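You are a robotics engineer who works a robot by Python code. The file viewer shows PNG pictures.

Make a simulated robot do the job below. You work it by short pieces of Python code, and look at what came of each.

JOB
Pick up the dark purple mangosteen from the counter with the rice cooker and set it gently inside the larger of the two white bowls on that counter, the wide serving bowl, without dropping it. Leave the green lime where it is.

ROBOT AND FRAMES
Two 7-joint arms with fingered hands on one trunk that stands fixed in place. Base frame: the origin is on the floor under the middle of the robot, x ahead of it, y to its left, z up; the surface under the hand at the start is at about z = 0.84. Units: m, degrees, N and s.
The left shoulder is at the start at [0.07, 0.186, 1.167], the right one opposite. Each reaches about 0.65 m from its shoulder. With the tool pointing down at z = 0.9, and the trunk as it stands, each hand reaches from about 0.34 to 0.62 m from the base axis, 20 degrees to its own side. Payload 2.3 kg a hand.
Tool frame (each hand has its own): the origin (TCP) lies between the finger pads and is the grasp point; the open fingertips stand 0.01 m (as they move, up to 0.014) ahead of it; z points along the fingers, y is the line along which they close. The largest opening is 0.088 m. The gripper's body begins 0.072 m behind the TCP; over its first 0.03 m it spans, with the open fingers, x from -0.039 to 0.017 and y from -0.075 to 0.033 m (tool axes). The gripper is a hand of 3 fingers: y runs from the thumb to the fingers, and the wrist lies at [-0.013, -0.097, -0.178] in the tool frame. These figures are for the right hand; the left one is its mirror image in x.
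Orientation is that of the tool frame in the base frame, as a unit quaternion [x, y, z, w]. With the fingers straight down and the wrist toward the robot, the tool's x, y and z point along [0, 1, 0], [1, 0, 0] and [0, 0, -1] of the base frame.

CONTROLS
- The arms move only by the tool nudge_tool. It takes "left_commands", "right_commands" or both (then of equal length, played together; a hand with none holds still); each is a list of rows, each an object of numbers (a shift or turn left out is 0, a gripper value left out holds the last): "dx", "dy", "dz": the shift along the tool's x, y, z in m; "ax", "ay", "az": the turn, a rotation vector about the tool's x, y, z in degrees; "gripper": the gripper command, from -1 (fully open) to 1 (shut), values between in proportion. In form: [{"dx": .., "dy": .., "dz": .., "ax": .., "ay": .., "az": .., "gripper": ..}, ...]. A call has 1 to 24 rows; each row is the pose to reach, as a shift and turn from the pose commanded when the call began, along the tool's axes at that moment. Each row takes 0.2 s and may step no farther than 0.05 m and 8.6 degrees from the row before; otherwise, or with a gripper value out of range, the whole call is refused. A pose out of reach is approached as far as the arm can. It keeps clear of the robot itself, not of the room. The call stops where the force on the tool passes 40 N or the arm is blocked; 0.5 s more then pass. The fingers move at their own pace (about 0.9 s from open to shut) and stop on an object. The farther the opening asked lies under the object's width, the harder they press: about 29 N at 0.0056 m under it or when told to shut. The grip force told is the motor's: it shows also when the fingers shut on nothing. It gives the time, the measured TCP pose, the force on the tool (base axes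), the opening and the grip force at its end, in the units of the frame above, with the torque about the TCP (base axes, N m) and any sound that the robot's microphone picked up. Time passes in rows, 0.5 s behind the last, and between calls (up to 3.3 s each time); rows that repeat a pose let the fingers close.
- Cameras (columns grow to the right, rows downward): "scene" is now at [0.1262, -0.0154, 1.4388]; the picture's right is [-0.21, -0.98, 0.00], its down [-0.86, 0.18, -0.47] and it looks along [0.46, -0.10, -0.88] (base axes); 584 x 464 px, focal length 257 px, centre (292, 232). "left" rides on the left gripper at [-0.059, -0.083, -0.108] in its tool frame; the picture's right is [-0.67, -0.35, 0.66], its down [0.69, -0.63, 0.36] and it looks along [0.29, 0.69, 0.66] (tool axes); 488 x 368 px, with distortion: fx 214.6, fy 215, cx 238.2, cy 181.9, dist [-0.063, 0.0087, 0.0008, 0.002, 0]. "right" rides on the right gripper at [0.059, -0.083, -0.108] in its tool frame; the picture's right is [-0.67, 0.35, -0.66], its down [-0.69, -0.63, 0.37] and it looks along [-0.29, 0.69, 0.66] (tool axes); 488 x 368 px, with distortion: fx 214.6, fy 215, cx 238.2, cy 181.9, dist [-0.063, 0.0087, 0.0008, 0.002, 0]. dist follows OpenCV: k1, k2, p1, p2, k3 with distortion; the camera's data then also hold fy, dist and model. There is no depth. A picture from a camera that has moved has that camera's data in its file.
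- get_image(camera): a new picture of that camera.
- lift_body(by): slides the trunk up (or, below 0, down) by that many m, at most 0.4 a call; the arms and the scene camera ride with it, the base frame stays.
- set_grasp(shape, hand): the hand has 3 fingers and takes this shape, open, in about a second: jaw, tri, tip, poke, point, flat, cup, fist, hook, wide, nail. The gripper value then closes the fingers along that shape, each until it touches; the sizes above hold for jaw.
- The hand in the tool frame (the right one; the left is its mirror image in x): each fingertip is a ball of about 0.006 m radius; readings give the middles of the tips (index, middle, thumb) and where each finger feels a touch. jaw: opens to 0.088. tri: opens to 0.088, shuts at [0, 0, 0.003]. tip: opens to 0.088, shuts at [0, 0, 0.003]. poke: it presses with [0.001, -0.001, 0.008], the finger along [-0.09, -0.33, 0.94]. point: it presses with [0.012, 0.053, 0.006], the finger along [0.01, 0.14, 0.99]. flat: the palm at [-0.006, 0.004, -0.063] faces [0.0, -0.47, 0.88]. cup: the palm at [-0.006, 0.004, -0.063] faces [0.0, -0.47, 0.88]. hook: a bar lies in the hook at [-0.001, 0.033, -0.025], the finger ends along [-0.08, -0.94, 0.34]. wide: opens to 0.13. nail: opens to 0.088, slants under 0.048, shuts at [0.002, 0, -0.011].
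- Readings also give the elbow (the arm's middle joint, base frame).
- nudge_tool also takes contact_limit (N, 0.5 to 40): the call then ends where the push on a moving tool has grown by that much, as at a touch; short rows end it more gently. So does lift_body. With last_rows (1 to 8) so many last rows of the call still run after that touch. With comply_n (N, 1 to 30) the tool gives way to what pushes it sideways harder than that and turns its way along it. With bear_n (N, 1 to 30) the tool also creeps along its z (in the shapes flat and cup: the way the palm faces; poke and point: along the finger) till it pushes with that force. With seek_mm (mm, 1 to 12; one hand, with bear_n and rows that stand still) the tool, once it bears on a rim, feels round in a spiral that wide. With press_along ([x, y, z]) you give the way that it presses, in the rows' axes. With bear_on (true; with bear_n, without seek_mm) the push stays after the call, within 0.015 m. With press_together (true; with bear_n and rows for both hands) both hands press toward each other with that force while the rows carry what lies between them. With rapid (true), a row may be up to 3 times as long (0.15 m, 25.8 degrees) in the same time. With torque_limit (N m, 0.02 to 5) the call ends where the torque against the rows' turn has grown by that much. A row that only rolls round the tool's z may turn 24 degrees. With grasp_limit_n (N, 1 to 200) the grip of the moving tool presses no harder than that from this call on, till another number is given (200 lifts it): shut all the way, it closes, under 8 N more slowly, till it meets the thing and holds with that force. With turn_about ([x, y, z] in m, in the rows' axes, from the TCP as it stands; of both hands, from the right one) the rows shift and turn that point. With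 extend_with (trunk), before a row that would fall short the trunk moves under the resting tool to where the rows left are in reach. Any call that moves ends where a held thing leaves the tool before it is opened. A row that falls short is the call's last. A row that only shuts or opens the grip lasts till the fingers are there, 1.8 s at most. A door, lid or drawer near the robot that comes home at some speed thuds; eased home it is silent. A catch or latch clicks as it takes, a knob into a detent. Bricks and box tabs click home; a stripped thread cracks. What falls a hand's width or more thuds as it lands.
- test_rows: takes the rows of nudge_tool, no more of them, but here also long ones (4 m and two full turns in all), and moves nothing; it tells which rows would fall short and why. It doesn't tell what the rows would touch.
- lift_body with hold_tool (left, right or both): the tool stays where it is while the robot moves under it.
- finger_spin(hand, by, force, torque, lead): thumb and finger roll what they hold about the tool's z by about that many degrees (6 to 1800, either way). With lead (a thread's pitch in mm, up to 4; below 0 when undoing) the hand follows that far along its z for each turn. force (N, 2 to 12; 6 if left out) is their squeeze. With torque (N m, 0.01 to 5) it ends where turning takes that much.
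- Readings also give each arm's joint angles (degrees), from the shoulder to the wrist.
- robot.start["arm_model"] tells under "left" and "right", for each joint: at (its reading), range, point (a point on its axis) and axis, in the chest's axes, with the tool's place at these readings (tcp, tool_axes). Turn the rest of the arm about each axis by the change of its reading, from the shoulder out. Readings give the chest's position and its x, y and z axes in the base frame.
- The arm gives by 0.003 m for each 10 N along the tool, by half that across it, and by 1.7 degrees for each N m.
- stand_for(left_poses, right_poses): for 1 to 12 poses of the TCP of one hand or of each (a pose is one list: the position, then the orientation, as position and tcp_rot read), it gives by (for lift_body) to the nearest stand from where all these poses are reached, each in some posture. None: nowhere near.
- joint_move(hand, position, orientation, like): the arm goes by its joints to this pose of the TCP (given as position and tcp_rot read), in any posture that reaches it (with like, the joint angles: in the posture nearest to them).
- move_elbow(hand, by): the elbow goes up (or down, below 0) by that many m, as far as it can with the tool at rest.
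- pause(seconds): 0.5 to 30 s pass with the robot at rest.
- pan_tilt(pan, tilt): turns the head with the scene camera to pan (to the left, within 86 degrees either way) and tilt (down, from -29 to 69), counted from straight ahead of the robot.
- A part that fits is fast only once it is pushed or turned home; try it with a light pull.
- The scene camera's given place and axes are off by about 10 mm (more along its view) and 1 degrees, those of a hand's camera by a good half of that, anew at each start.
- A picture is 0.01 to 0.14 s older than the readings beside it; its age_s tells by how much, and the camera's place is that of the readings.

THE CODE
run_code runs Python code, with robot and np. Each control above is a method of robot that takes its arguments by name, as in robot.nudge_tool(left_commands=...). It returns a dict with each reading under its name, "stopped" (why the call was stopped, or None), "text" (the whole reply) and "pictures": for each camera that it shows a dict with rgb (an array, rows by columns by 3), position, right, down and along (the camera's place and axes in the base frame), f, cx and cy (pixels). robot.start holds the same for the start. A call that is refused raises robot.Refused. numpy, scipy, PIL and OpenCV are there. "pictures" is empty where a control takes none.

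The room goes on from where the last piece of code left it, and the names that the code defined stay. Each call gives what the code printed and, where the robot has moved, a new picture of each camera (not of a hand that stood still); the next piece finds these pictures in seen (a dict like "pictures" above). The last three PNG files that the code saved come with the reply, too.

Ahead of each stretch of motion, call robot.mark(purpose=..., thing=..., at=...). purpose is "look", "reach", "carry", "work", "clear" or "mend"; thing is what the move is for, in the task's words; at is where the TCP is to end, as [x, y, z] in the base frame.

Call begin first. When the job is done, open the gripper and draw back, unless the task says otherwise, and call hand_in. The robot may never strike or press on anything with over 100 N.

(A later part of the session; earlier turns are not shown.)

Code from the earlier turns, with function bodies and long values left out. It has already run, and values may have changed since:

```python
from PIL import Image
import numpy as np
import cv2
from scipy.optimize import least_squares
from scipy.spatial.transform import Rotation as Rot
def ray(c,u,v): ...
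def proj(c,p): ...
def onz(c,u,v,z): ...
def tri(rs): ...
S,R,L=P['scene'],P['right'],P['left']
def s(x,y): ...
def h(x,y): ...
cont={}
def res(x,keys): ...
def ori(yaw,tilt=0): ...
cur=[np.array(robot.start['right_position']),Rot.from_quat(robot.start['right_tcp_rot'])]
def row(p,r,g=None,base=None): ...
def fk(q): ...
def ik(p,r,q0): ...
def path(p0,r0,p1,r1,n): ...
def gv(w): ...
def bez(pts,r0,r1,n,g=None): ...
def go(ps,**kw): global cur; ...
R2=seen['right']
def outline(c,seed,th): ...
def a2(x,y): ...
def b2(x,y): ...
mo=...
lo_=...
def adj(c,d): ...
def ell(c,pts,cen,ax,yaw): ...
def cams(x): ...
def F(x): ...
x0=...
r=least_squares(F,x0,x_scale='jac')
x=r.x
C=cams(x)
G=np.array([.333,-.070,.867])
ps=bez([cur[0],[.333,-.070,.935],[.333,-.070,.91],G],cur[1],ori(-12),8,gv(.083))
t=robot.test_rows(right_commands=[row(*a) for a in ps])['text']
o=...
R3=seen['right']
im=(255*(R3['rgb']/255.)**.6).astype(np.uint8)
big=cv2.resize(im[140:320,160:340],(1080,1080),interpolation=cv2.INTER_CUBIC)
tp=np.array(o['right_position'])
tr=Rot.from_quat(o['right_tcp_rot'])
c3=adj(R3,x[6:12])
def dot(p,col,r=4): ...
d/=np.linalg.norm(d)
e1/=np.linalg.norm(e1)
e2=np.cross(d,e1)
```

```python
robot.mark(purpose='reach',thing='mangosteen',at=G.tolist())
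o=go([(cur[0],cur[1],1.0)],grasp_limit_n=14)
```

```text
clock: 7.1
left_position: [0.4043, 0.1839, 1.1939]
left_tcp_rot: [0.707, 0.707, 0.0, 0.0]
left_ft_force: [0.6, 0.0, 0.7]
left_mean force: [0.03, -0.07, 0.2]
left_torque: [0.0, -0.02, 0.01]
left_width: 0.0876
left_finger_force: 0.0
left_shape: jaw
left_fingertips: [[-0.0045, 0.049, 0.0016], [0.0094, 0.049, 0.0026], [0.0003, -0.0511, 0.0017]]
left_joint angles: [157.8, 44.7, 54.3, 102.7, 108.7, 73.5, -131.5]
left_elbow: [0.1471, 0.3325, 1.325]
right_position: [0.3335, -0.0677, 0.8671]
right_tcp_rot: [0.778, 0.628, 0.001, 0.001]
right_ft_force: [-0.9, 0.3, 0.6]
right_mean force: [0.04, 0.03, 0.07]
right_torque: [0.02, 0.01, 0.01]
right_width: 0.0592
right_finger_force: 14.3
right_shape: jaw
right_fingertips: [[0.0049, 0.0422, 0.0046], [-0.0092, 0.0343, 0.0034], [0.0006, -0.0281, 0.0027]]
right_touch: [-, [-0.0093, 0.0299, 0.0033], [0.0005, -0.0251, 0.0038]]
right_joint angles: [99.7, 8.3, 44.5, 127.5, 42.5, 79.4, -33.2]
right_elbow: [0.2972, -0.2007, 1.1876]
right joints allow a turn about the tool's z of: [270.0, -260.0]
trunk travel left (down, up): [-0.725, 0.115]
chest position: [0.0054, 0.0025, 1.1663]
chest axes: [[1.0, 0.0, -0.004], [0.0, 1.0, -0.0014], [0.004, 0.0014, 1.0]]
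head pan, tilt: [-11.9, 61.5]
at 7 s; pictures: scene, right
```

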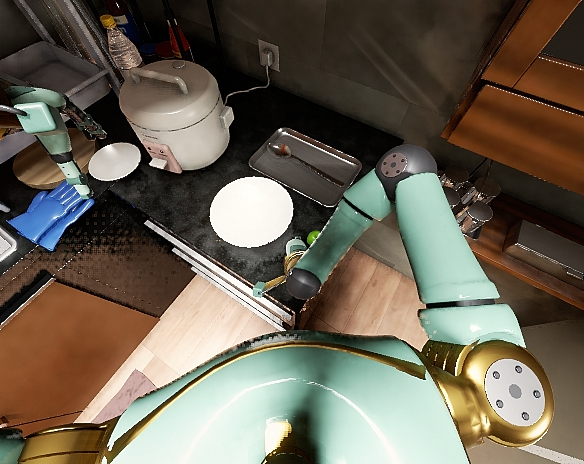

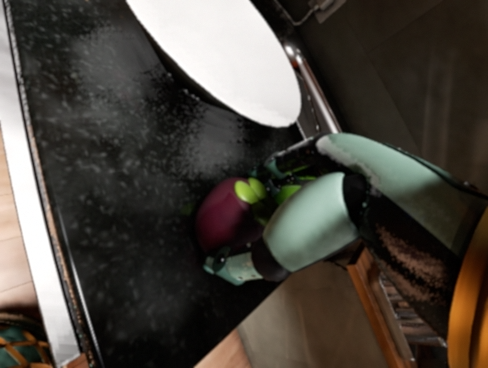

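```python
R4=seen['right']
ims=[cv2.resize((255*(c['rgb']/255.)**.55).astype(np.uint8)[120:300,180:340],(800,900),interpolation=cv2.INTER_CUBIC) for c in (R3,R4)]
Image.fromarray(np.hstack(ims)).save('a.png')
Bc=np.array([.485,.009,.915])
ps=bez([cur[0],G+[0,0,.11],G+[.02,.01,.13],Bc+[-.02,-.01,.08],Bc],cur[1],ori(10),14)
print([p[0].round(3).tolist() for p in ps])
print(robot.test_rows(right_commands=[row(*a) for a in ps]+[row(Bc-[0,0,.05],ori(10))])['text'])
```

```text
[[0.333, -0.07, 0.882], [0.334, -0.069, 0.901], [0.337, -0.068, 0.922], [0.342, -0.065, 0.942], [0.351, -0.061, 0.959], [0.365, -0.053, 0.971], [0.383, -0.044, 0.978], [0.404, -0.033, 0.979], [0.426, -0.022, 0.975], [0.446, -0.011, 0.966], [0.463, -0.003, 0.953], [0.474, 0.004, 0.939], [0.482, 0.007, 0.925], [0.485, 0.009, 0.915]]
every row is in reach
right fingertips at the last pose, as now bent (base frame): [[0.525, 0.022, 0.86], [0.52, 0.006, 0.862], [0.456, 0.005, 0.862]]
at 7 s; pictures: scene, a.png
```

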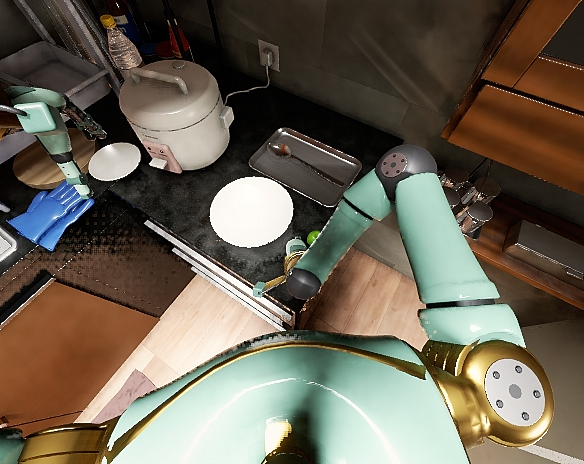

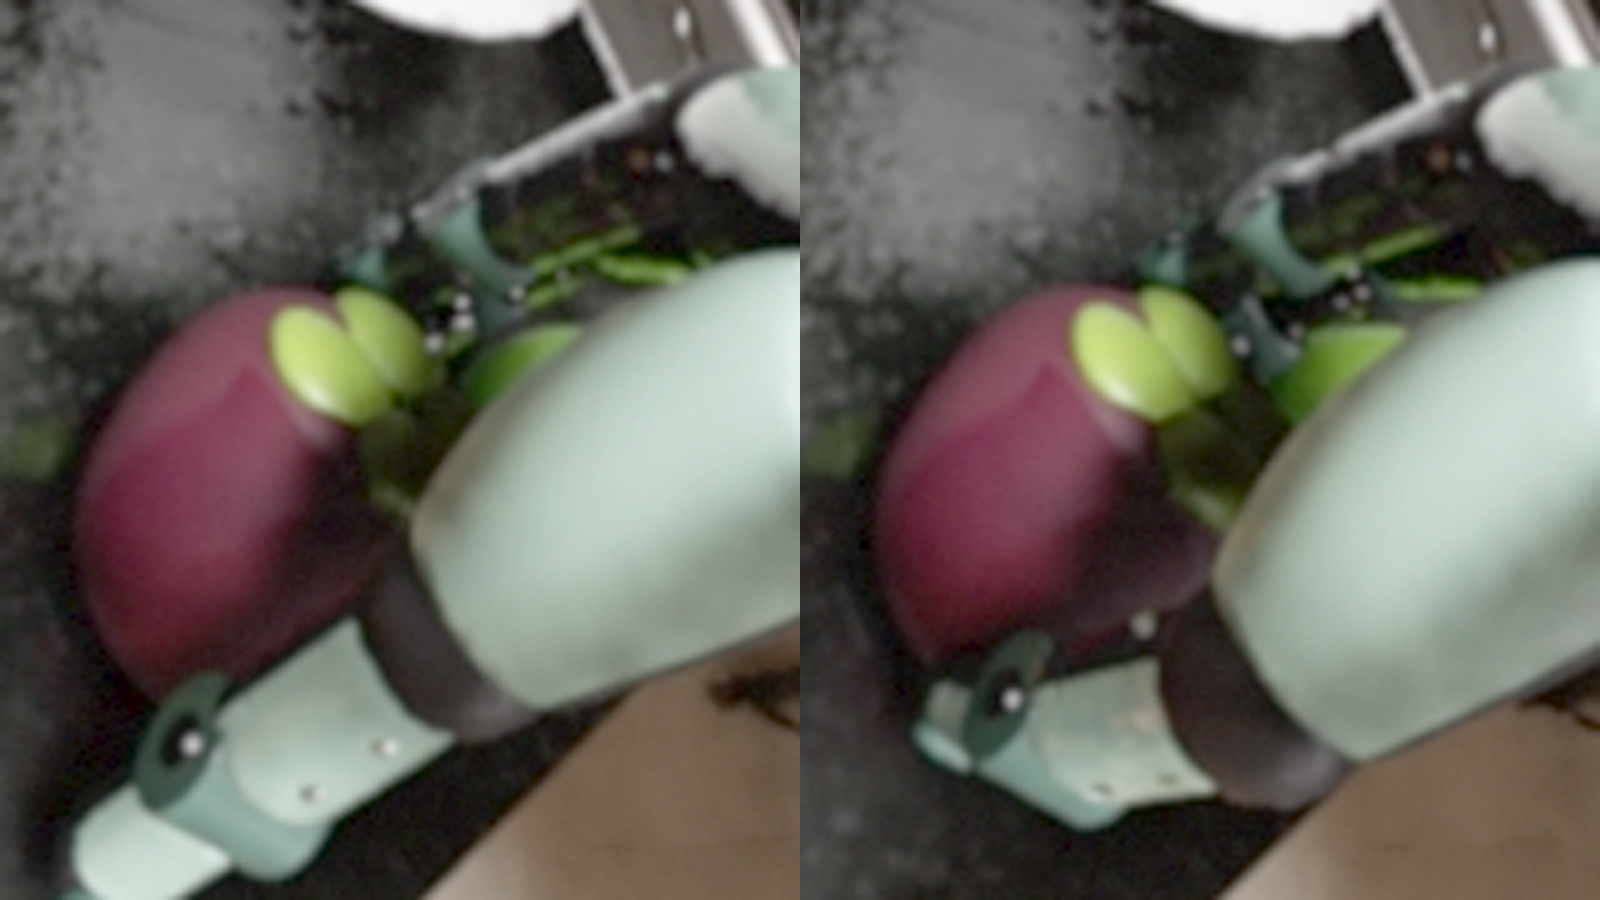

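```python
robot.mark(purpose='carry',thing='mangosteen',at=[.485,.009,.875])
o=go([(G+[0,0,z],cur[1],None) for z in (.005,.014,.026)])
R5=robot.get_image(camera='right')['pictures']['right']
ims=[cv2.resize((255*(c['rgb']/255.)**.55).astype(np.uint8)[120:300,180:340],(800,900),interpolation=cv2.INTER_CUBIC) for c in (R4,R5)]
Image.fromarray(np.hstack(ims)).save('a.png')
```

```text
clock: 8.2
left_position: [0.4042, 0.1839, 1.1939]
left_tcp_rot: [0.707, 0.707, 0.0, 0.0]
left_ft_force: [0.4, 0.2, 1.1]
left_torque: [0.02, -0.01, 0.0]
left_width: 0.0876
left_finger_force: 0.1
left_shape: jaw
left_fingertips: [[-0.0045, 0.049, 0.0016], [0.0094, 0.049, 0.0026], [0.0003, -0.0511, 0.0017]]
left_joint angles: [158.0, 44.6, 54.5, 102.1, 109.0, 73.9, -132.0]
left_elbow: [0.1484, 0.3325, 1.3219]
right_position: [0.331, -0.0685, 0.894]
right_tcp_rot: [0.778, 0.628, 0.001, 0.001]
right_ft_force: [-0.2, 0.2, -0.5]
right_torque: [0.02, -0.01, 0.03]
right_width: 0.0529
right_finger_force: 14.3
right_shape: jaw
right_fingertips: [[0.0051, 0.0359, 0.0048], [-0.0092, 0.0343, 0.0034], [0.001, -0.0271, 0.002]]
right_touch: [[0.0043, 0.032, 0.006], [-0.009, 0.0301, 0.0032], [0.0001, -0.0233, 0.0024]]
right_joint angles: [105.1, 10.6, 48.5, 132.3, 47.7, 80.7, -35.2]
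right_elbow: [0.2953, -0.2088, 1.2081]
right joints allow a turn about the tool's z of: [270.0, -260.0]
trunk travel left (down, up): [-0.725, 0.115]
chest position: [0.0045, 0.0017, 1.1631]
chest axes: [[1.0, 0.0, -0.0042], [0.0, 1.0, -0.0012], [0.0042, 0.0012, 1.0]]
head pan, tilt: [-11.9, 61.5]
at 8 s; pictures: scene, right, a.png
```

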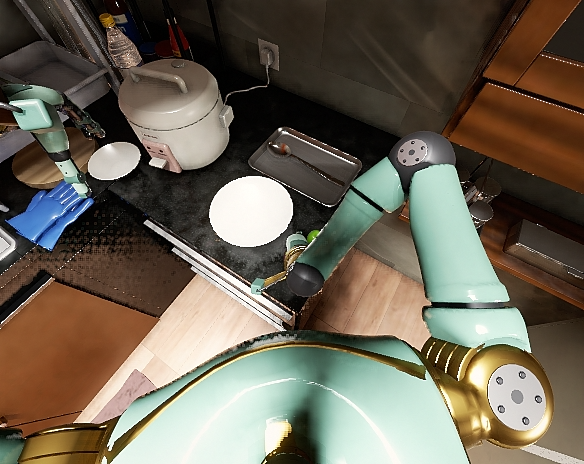

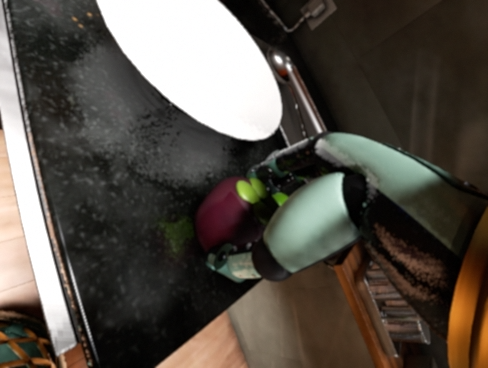

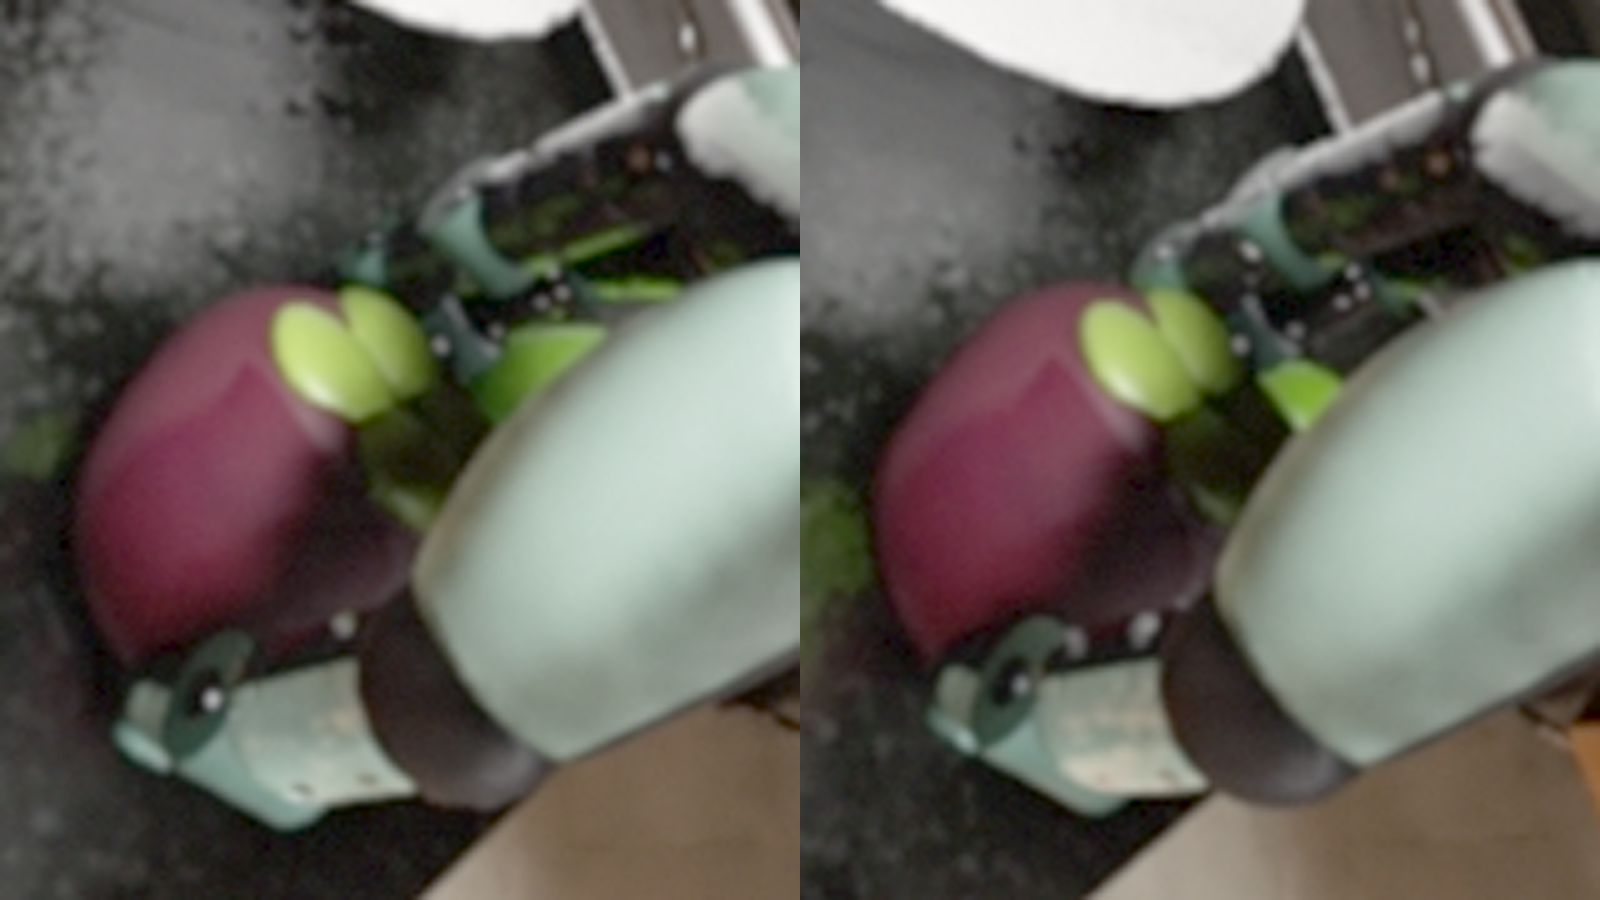

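```python
Bc=np.array([.482,.009,.903])
ps=bez([cur[0],[.333,-.07,.985],[.37,-.05,.995],Bc+[-.005,-.003,.085],Bc],cur[1],ori(8),14)
print([p[0].round(3).tolist() for p in ps])
t=robot.test_rows(right_commands=[row(*a) for a in ps])['text'];print(t)
if t.startswith('every row'): o=go(ps)
```

```text
[[0.333, -0.07, 0.905], [0.335, -0.069, 0.921], [0.338, -0.067, 0.938], [0.346, -0.063, 0.954], [0.357, -0.057, 0.967], [0.373, -0.049, 0.975], [0.392, -0.039, 0.979], [0.414, -0.027, 0.977], [0.435, -0.016, 0.97], [0.453, -0.006, 0.959], [0.467, 0.001, 0.945], [0.476, 0.006, 0.929], [0.481, 0.008, 0.914], [0.482, 0.009, 0.903]]
every row is in reach
right fingertips at the last pose, as now bent (base frame): [[0.517, 0.019, 0.898], [0.517, 0.005, 0.9], [0.455, 0.007, 0.901]]
clock: 12.2
left_position: [0.4046, 0.1839, 1.1938]
left_tcp_rot: [0.707, 0.707, 0.0, 0.0]
left_ft_force: [0.5, 0.2, -0.1]
left_torque: [0.01, 0.0, 0.02]
left_width: 0.0876
left_finger_force: 0.0
left_shape: jaw
left_fingertips: [[-0.0045, 0.049, 0.0016], [0.0094, 0.049, 0.0026], [0.0003, -0.0511, 0.0017]]
left_joint angles: [158.0, 44.8, 54.3, 103.1, 108.7, 73.6, -131.3]
left_elbow: [0.1487, 0.3316, 1.3263]
right_position: [0.4814, 0.0104, 0.9018]
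right_tcp_rot: [0.657, 0.754, -0.002, 0.002]
right_ft_force: [-0.5, -0.2, -1.0]
right_torque: [-0.02, -0.02, 0.01]
right_width: 0.0534
right_finger_force: 13.5
right_shape: jaw
right_fingertips: [[0.0054, 0.035, 0.0047], [-0.0092, 0.0343, 0.0034], [0.001, -0.0271, 0.002]]
right_touch: [[0.0053, 0.0324, 0.0067], [-0.009, 0.03, 0.0026], [0.0, -0.024, 0.0027]]
right_joint angles: [100.2, 2.4, 52.7, 80.9, 62.2, 47.2, -88.6]
right_elbow: [0.2977, -0.1766, 1.1923]
right joints allow a turn about the tool's z of: [50.0, -30.0]
trunk travel left (down, up): [-0.725, 0.115]
chest position: [0.0061, 0.0019, 1.1661]
chest axes: [[1.0, 0.0, -0.0052], [0.0, 1.0, -0.0017], [0.0052, 0.0017, 1.0]]
head pan, tilt: [-11.9, 61.5]
at 12 s; pictures: scene, right
```

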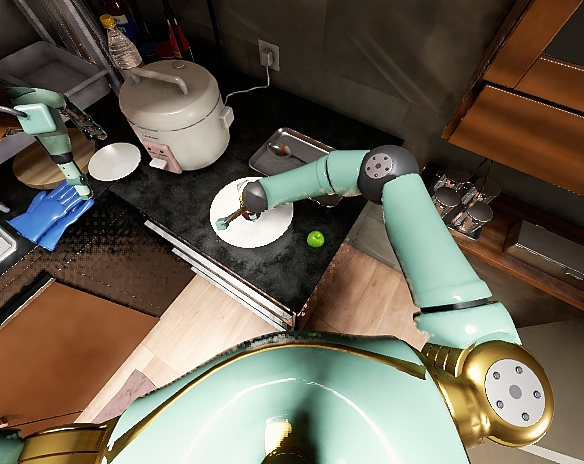

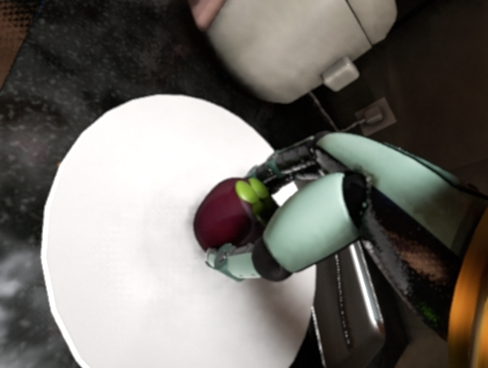

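```python
ps=[(np.array([Bc[0],Bc[1],z]),cur[1],None) for z in np.r_[.898,.893,.888,np.arange(.885,.863,-.003)]]
o=go(ps,contact_limit=2.5)
```

```text
clock: 14.5
left_position: [0.4047, 0.1848, 1.1929]
left_tcp_rot: [0.707, 0.708, -0.001, -0.002]
left_ft_force: [-0.7, 0.0, 0.7]
left_torque: [0.0, -0.01, 0.02]
left_width: 0.0876
left_finger_force: 0.1
left_shape: jaw
left_fingertips: [[-0.0045, 0.049, 0.0016], [0.0094, 0.049, 0.0026], [0.0003, -0.0511, 0.0017]]
left_joint angles: [157.9, 44.8, 54.3, 102.9, 108.6, 73.6, -131.3]
left_elbow: [0.1487, 0.3316, 1.3263]
right_position: [0.4826, 0.01, 0.8753]
right_tcp_rot: [0.657, 0.754, -0.002, 0.002]
right_ft_force: [0.2, -0.1, 0.4]
right_torque: [0.0, 0.0, 0.01]
right_width: 0.0534
right_finger_force: 13.5
right_shape: jaw
right_fingertips: [[0.0054, 0.035, 0.0047], [-0.0092, 0.0343, 0.0034], [-0.0001, -0.0275, 0.0011]]
right_touch: [[0.0051, 0.031, 0.0065], [-0.0086, 0.0298, 0.0028], [-0.0002, -0.0233, 0.003]]
right_joint angles: [95.7, 0.8, 50.7, 77.3, 58.6, 45.2, -86.3]
right_elbow: [0.2983, -0.1706, 1.1737]
right joints allow a turn about the tool's z of: [50.0, -30.0]
trunk travel left (down, up): [-0.724, 0.116]
chest position: [0.0062, 0.0019, 1.1661]
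chest axes: [[1.0, 0.0, -0.0053], [0.0, 1.0, -0.0016], [0.0053, 0.0016, 1.0]]
head pan, tilt: [-11.9, 61.5]
stopped in row 9 (right hand): the force on the tool changed by as much as was asked; the commanded pose now lies on the row's line, as far along as the tool got
at 15 s; pictures: scene, right
```

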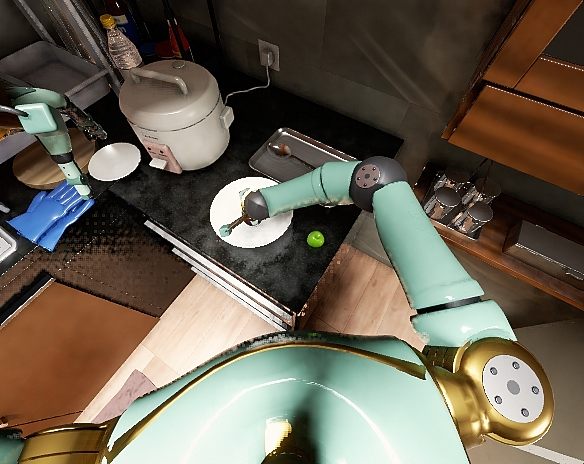

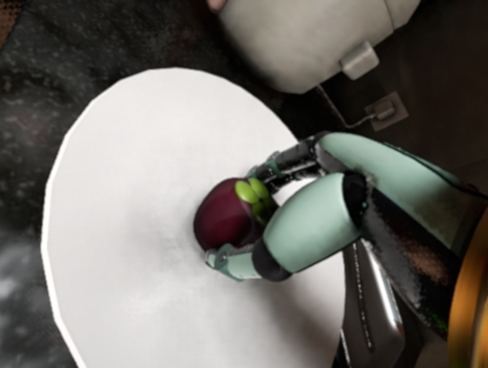

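```python
p0=cur[0].copy();E=np.array([.44,-.09,1.03])
ps=[(p0,cur[1],gv(w)) for w in (.058,.066,.074,.079,.079)]+bez([p0,p0+[0,0,.09],p0+[0,-.01,.14],E],cur[1],ori(5),10,gv(.079))
ps=[(p,r_,(-1 if i>=10 else g)) for i,(p,r_,g) in enumerate(ps)]
t=robot.test_rows(right_commands=[row(*a) for a in ps])['text'];print(t)
if t.startswith('every row'):
    robot.mark(purpose='clear',thing='mangosteen',at=E.tolist())
    o=go(ps)
```

```text
every row is in reach
right fingertips at the last pose, as now bent (base frame): [[0.474, -0.083, 1.024], [0.474, -0.097, 1.026], [0.412, -0.094, 1.027]]
clock: 19.4
left_position: [0.4043, 0.1835, 1.1948]
left_tcp_rot: [0.707, 0.708, 0.0, -0.001]
left_ft_force: [-0.2, -0.8, 0.7]
left_torque: [0.01, 0.0, 0.02]
left_width: 0.0876
left_finger_force: 0.1
left_shape: jaw
left_fingertips: [[-0.0045, 0.049, 0.0016], [0.0094, 0.049, 0.0026], [0.0003, -0.0511, 0.0017]]
left_joint angles: [157.9, 45.0, 54.2, 103.0, 108.5, 73.5, -131.4]
left_elbow: [0.1487, 0.3316, 1.3263]
right_position: [0.4384, -0.0919, 1.0282]
right_tcp_rot: [0.674, 0.739, 0.0, 0.0]
right_ft_force: [-0.8, 0.4, 0.0]
right_torque: [-0.01, 0.0, 0.01]
right_width: 0.0879
right_finger_force: 0.1
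right_shape: jaw
right_fingertips: [[0.005, 0.0494, 0.0018], [-0.01, 0.0502, 0.0024], [0.0005, -0.0501, 0.0012]]
right_joint angles: [127.3, 31.2, 55.0, 113.4, 74.8, 55.0, -97.8]
right_elbow: [0.2442, -0.2876, 1.2805]
right joints allow a turn about the tool's z of: [120.0, -40.0]
trunk travel left (down, up): [-0.724, 0.116]
chest position: [0.0059, 0.0015, 1.1665]
chest axes: [[1.0, 0.0, -0.0044], [0.0, 1.0, -0.0005], [0.0044, 0.0005, 1.0]]
head pan, tilt: [-11.9, 61.5]
at 19 s; pictures: scene, right
```

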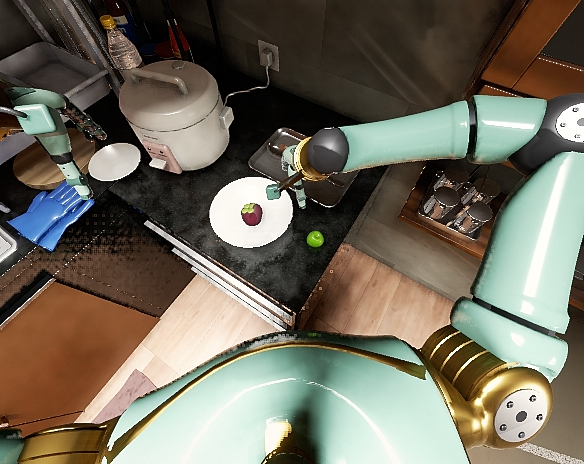

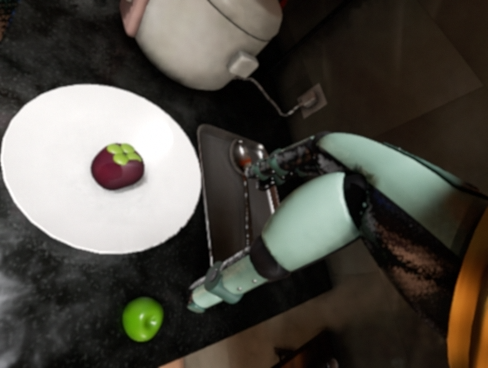

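Request:
hand_in()

```text
Handed in.
```

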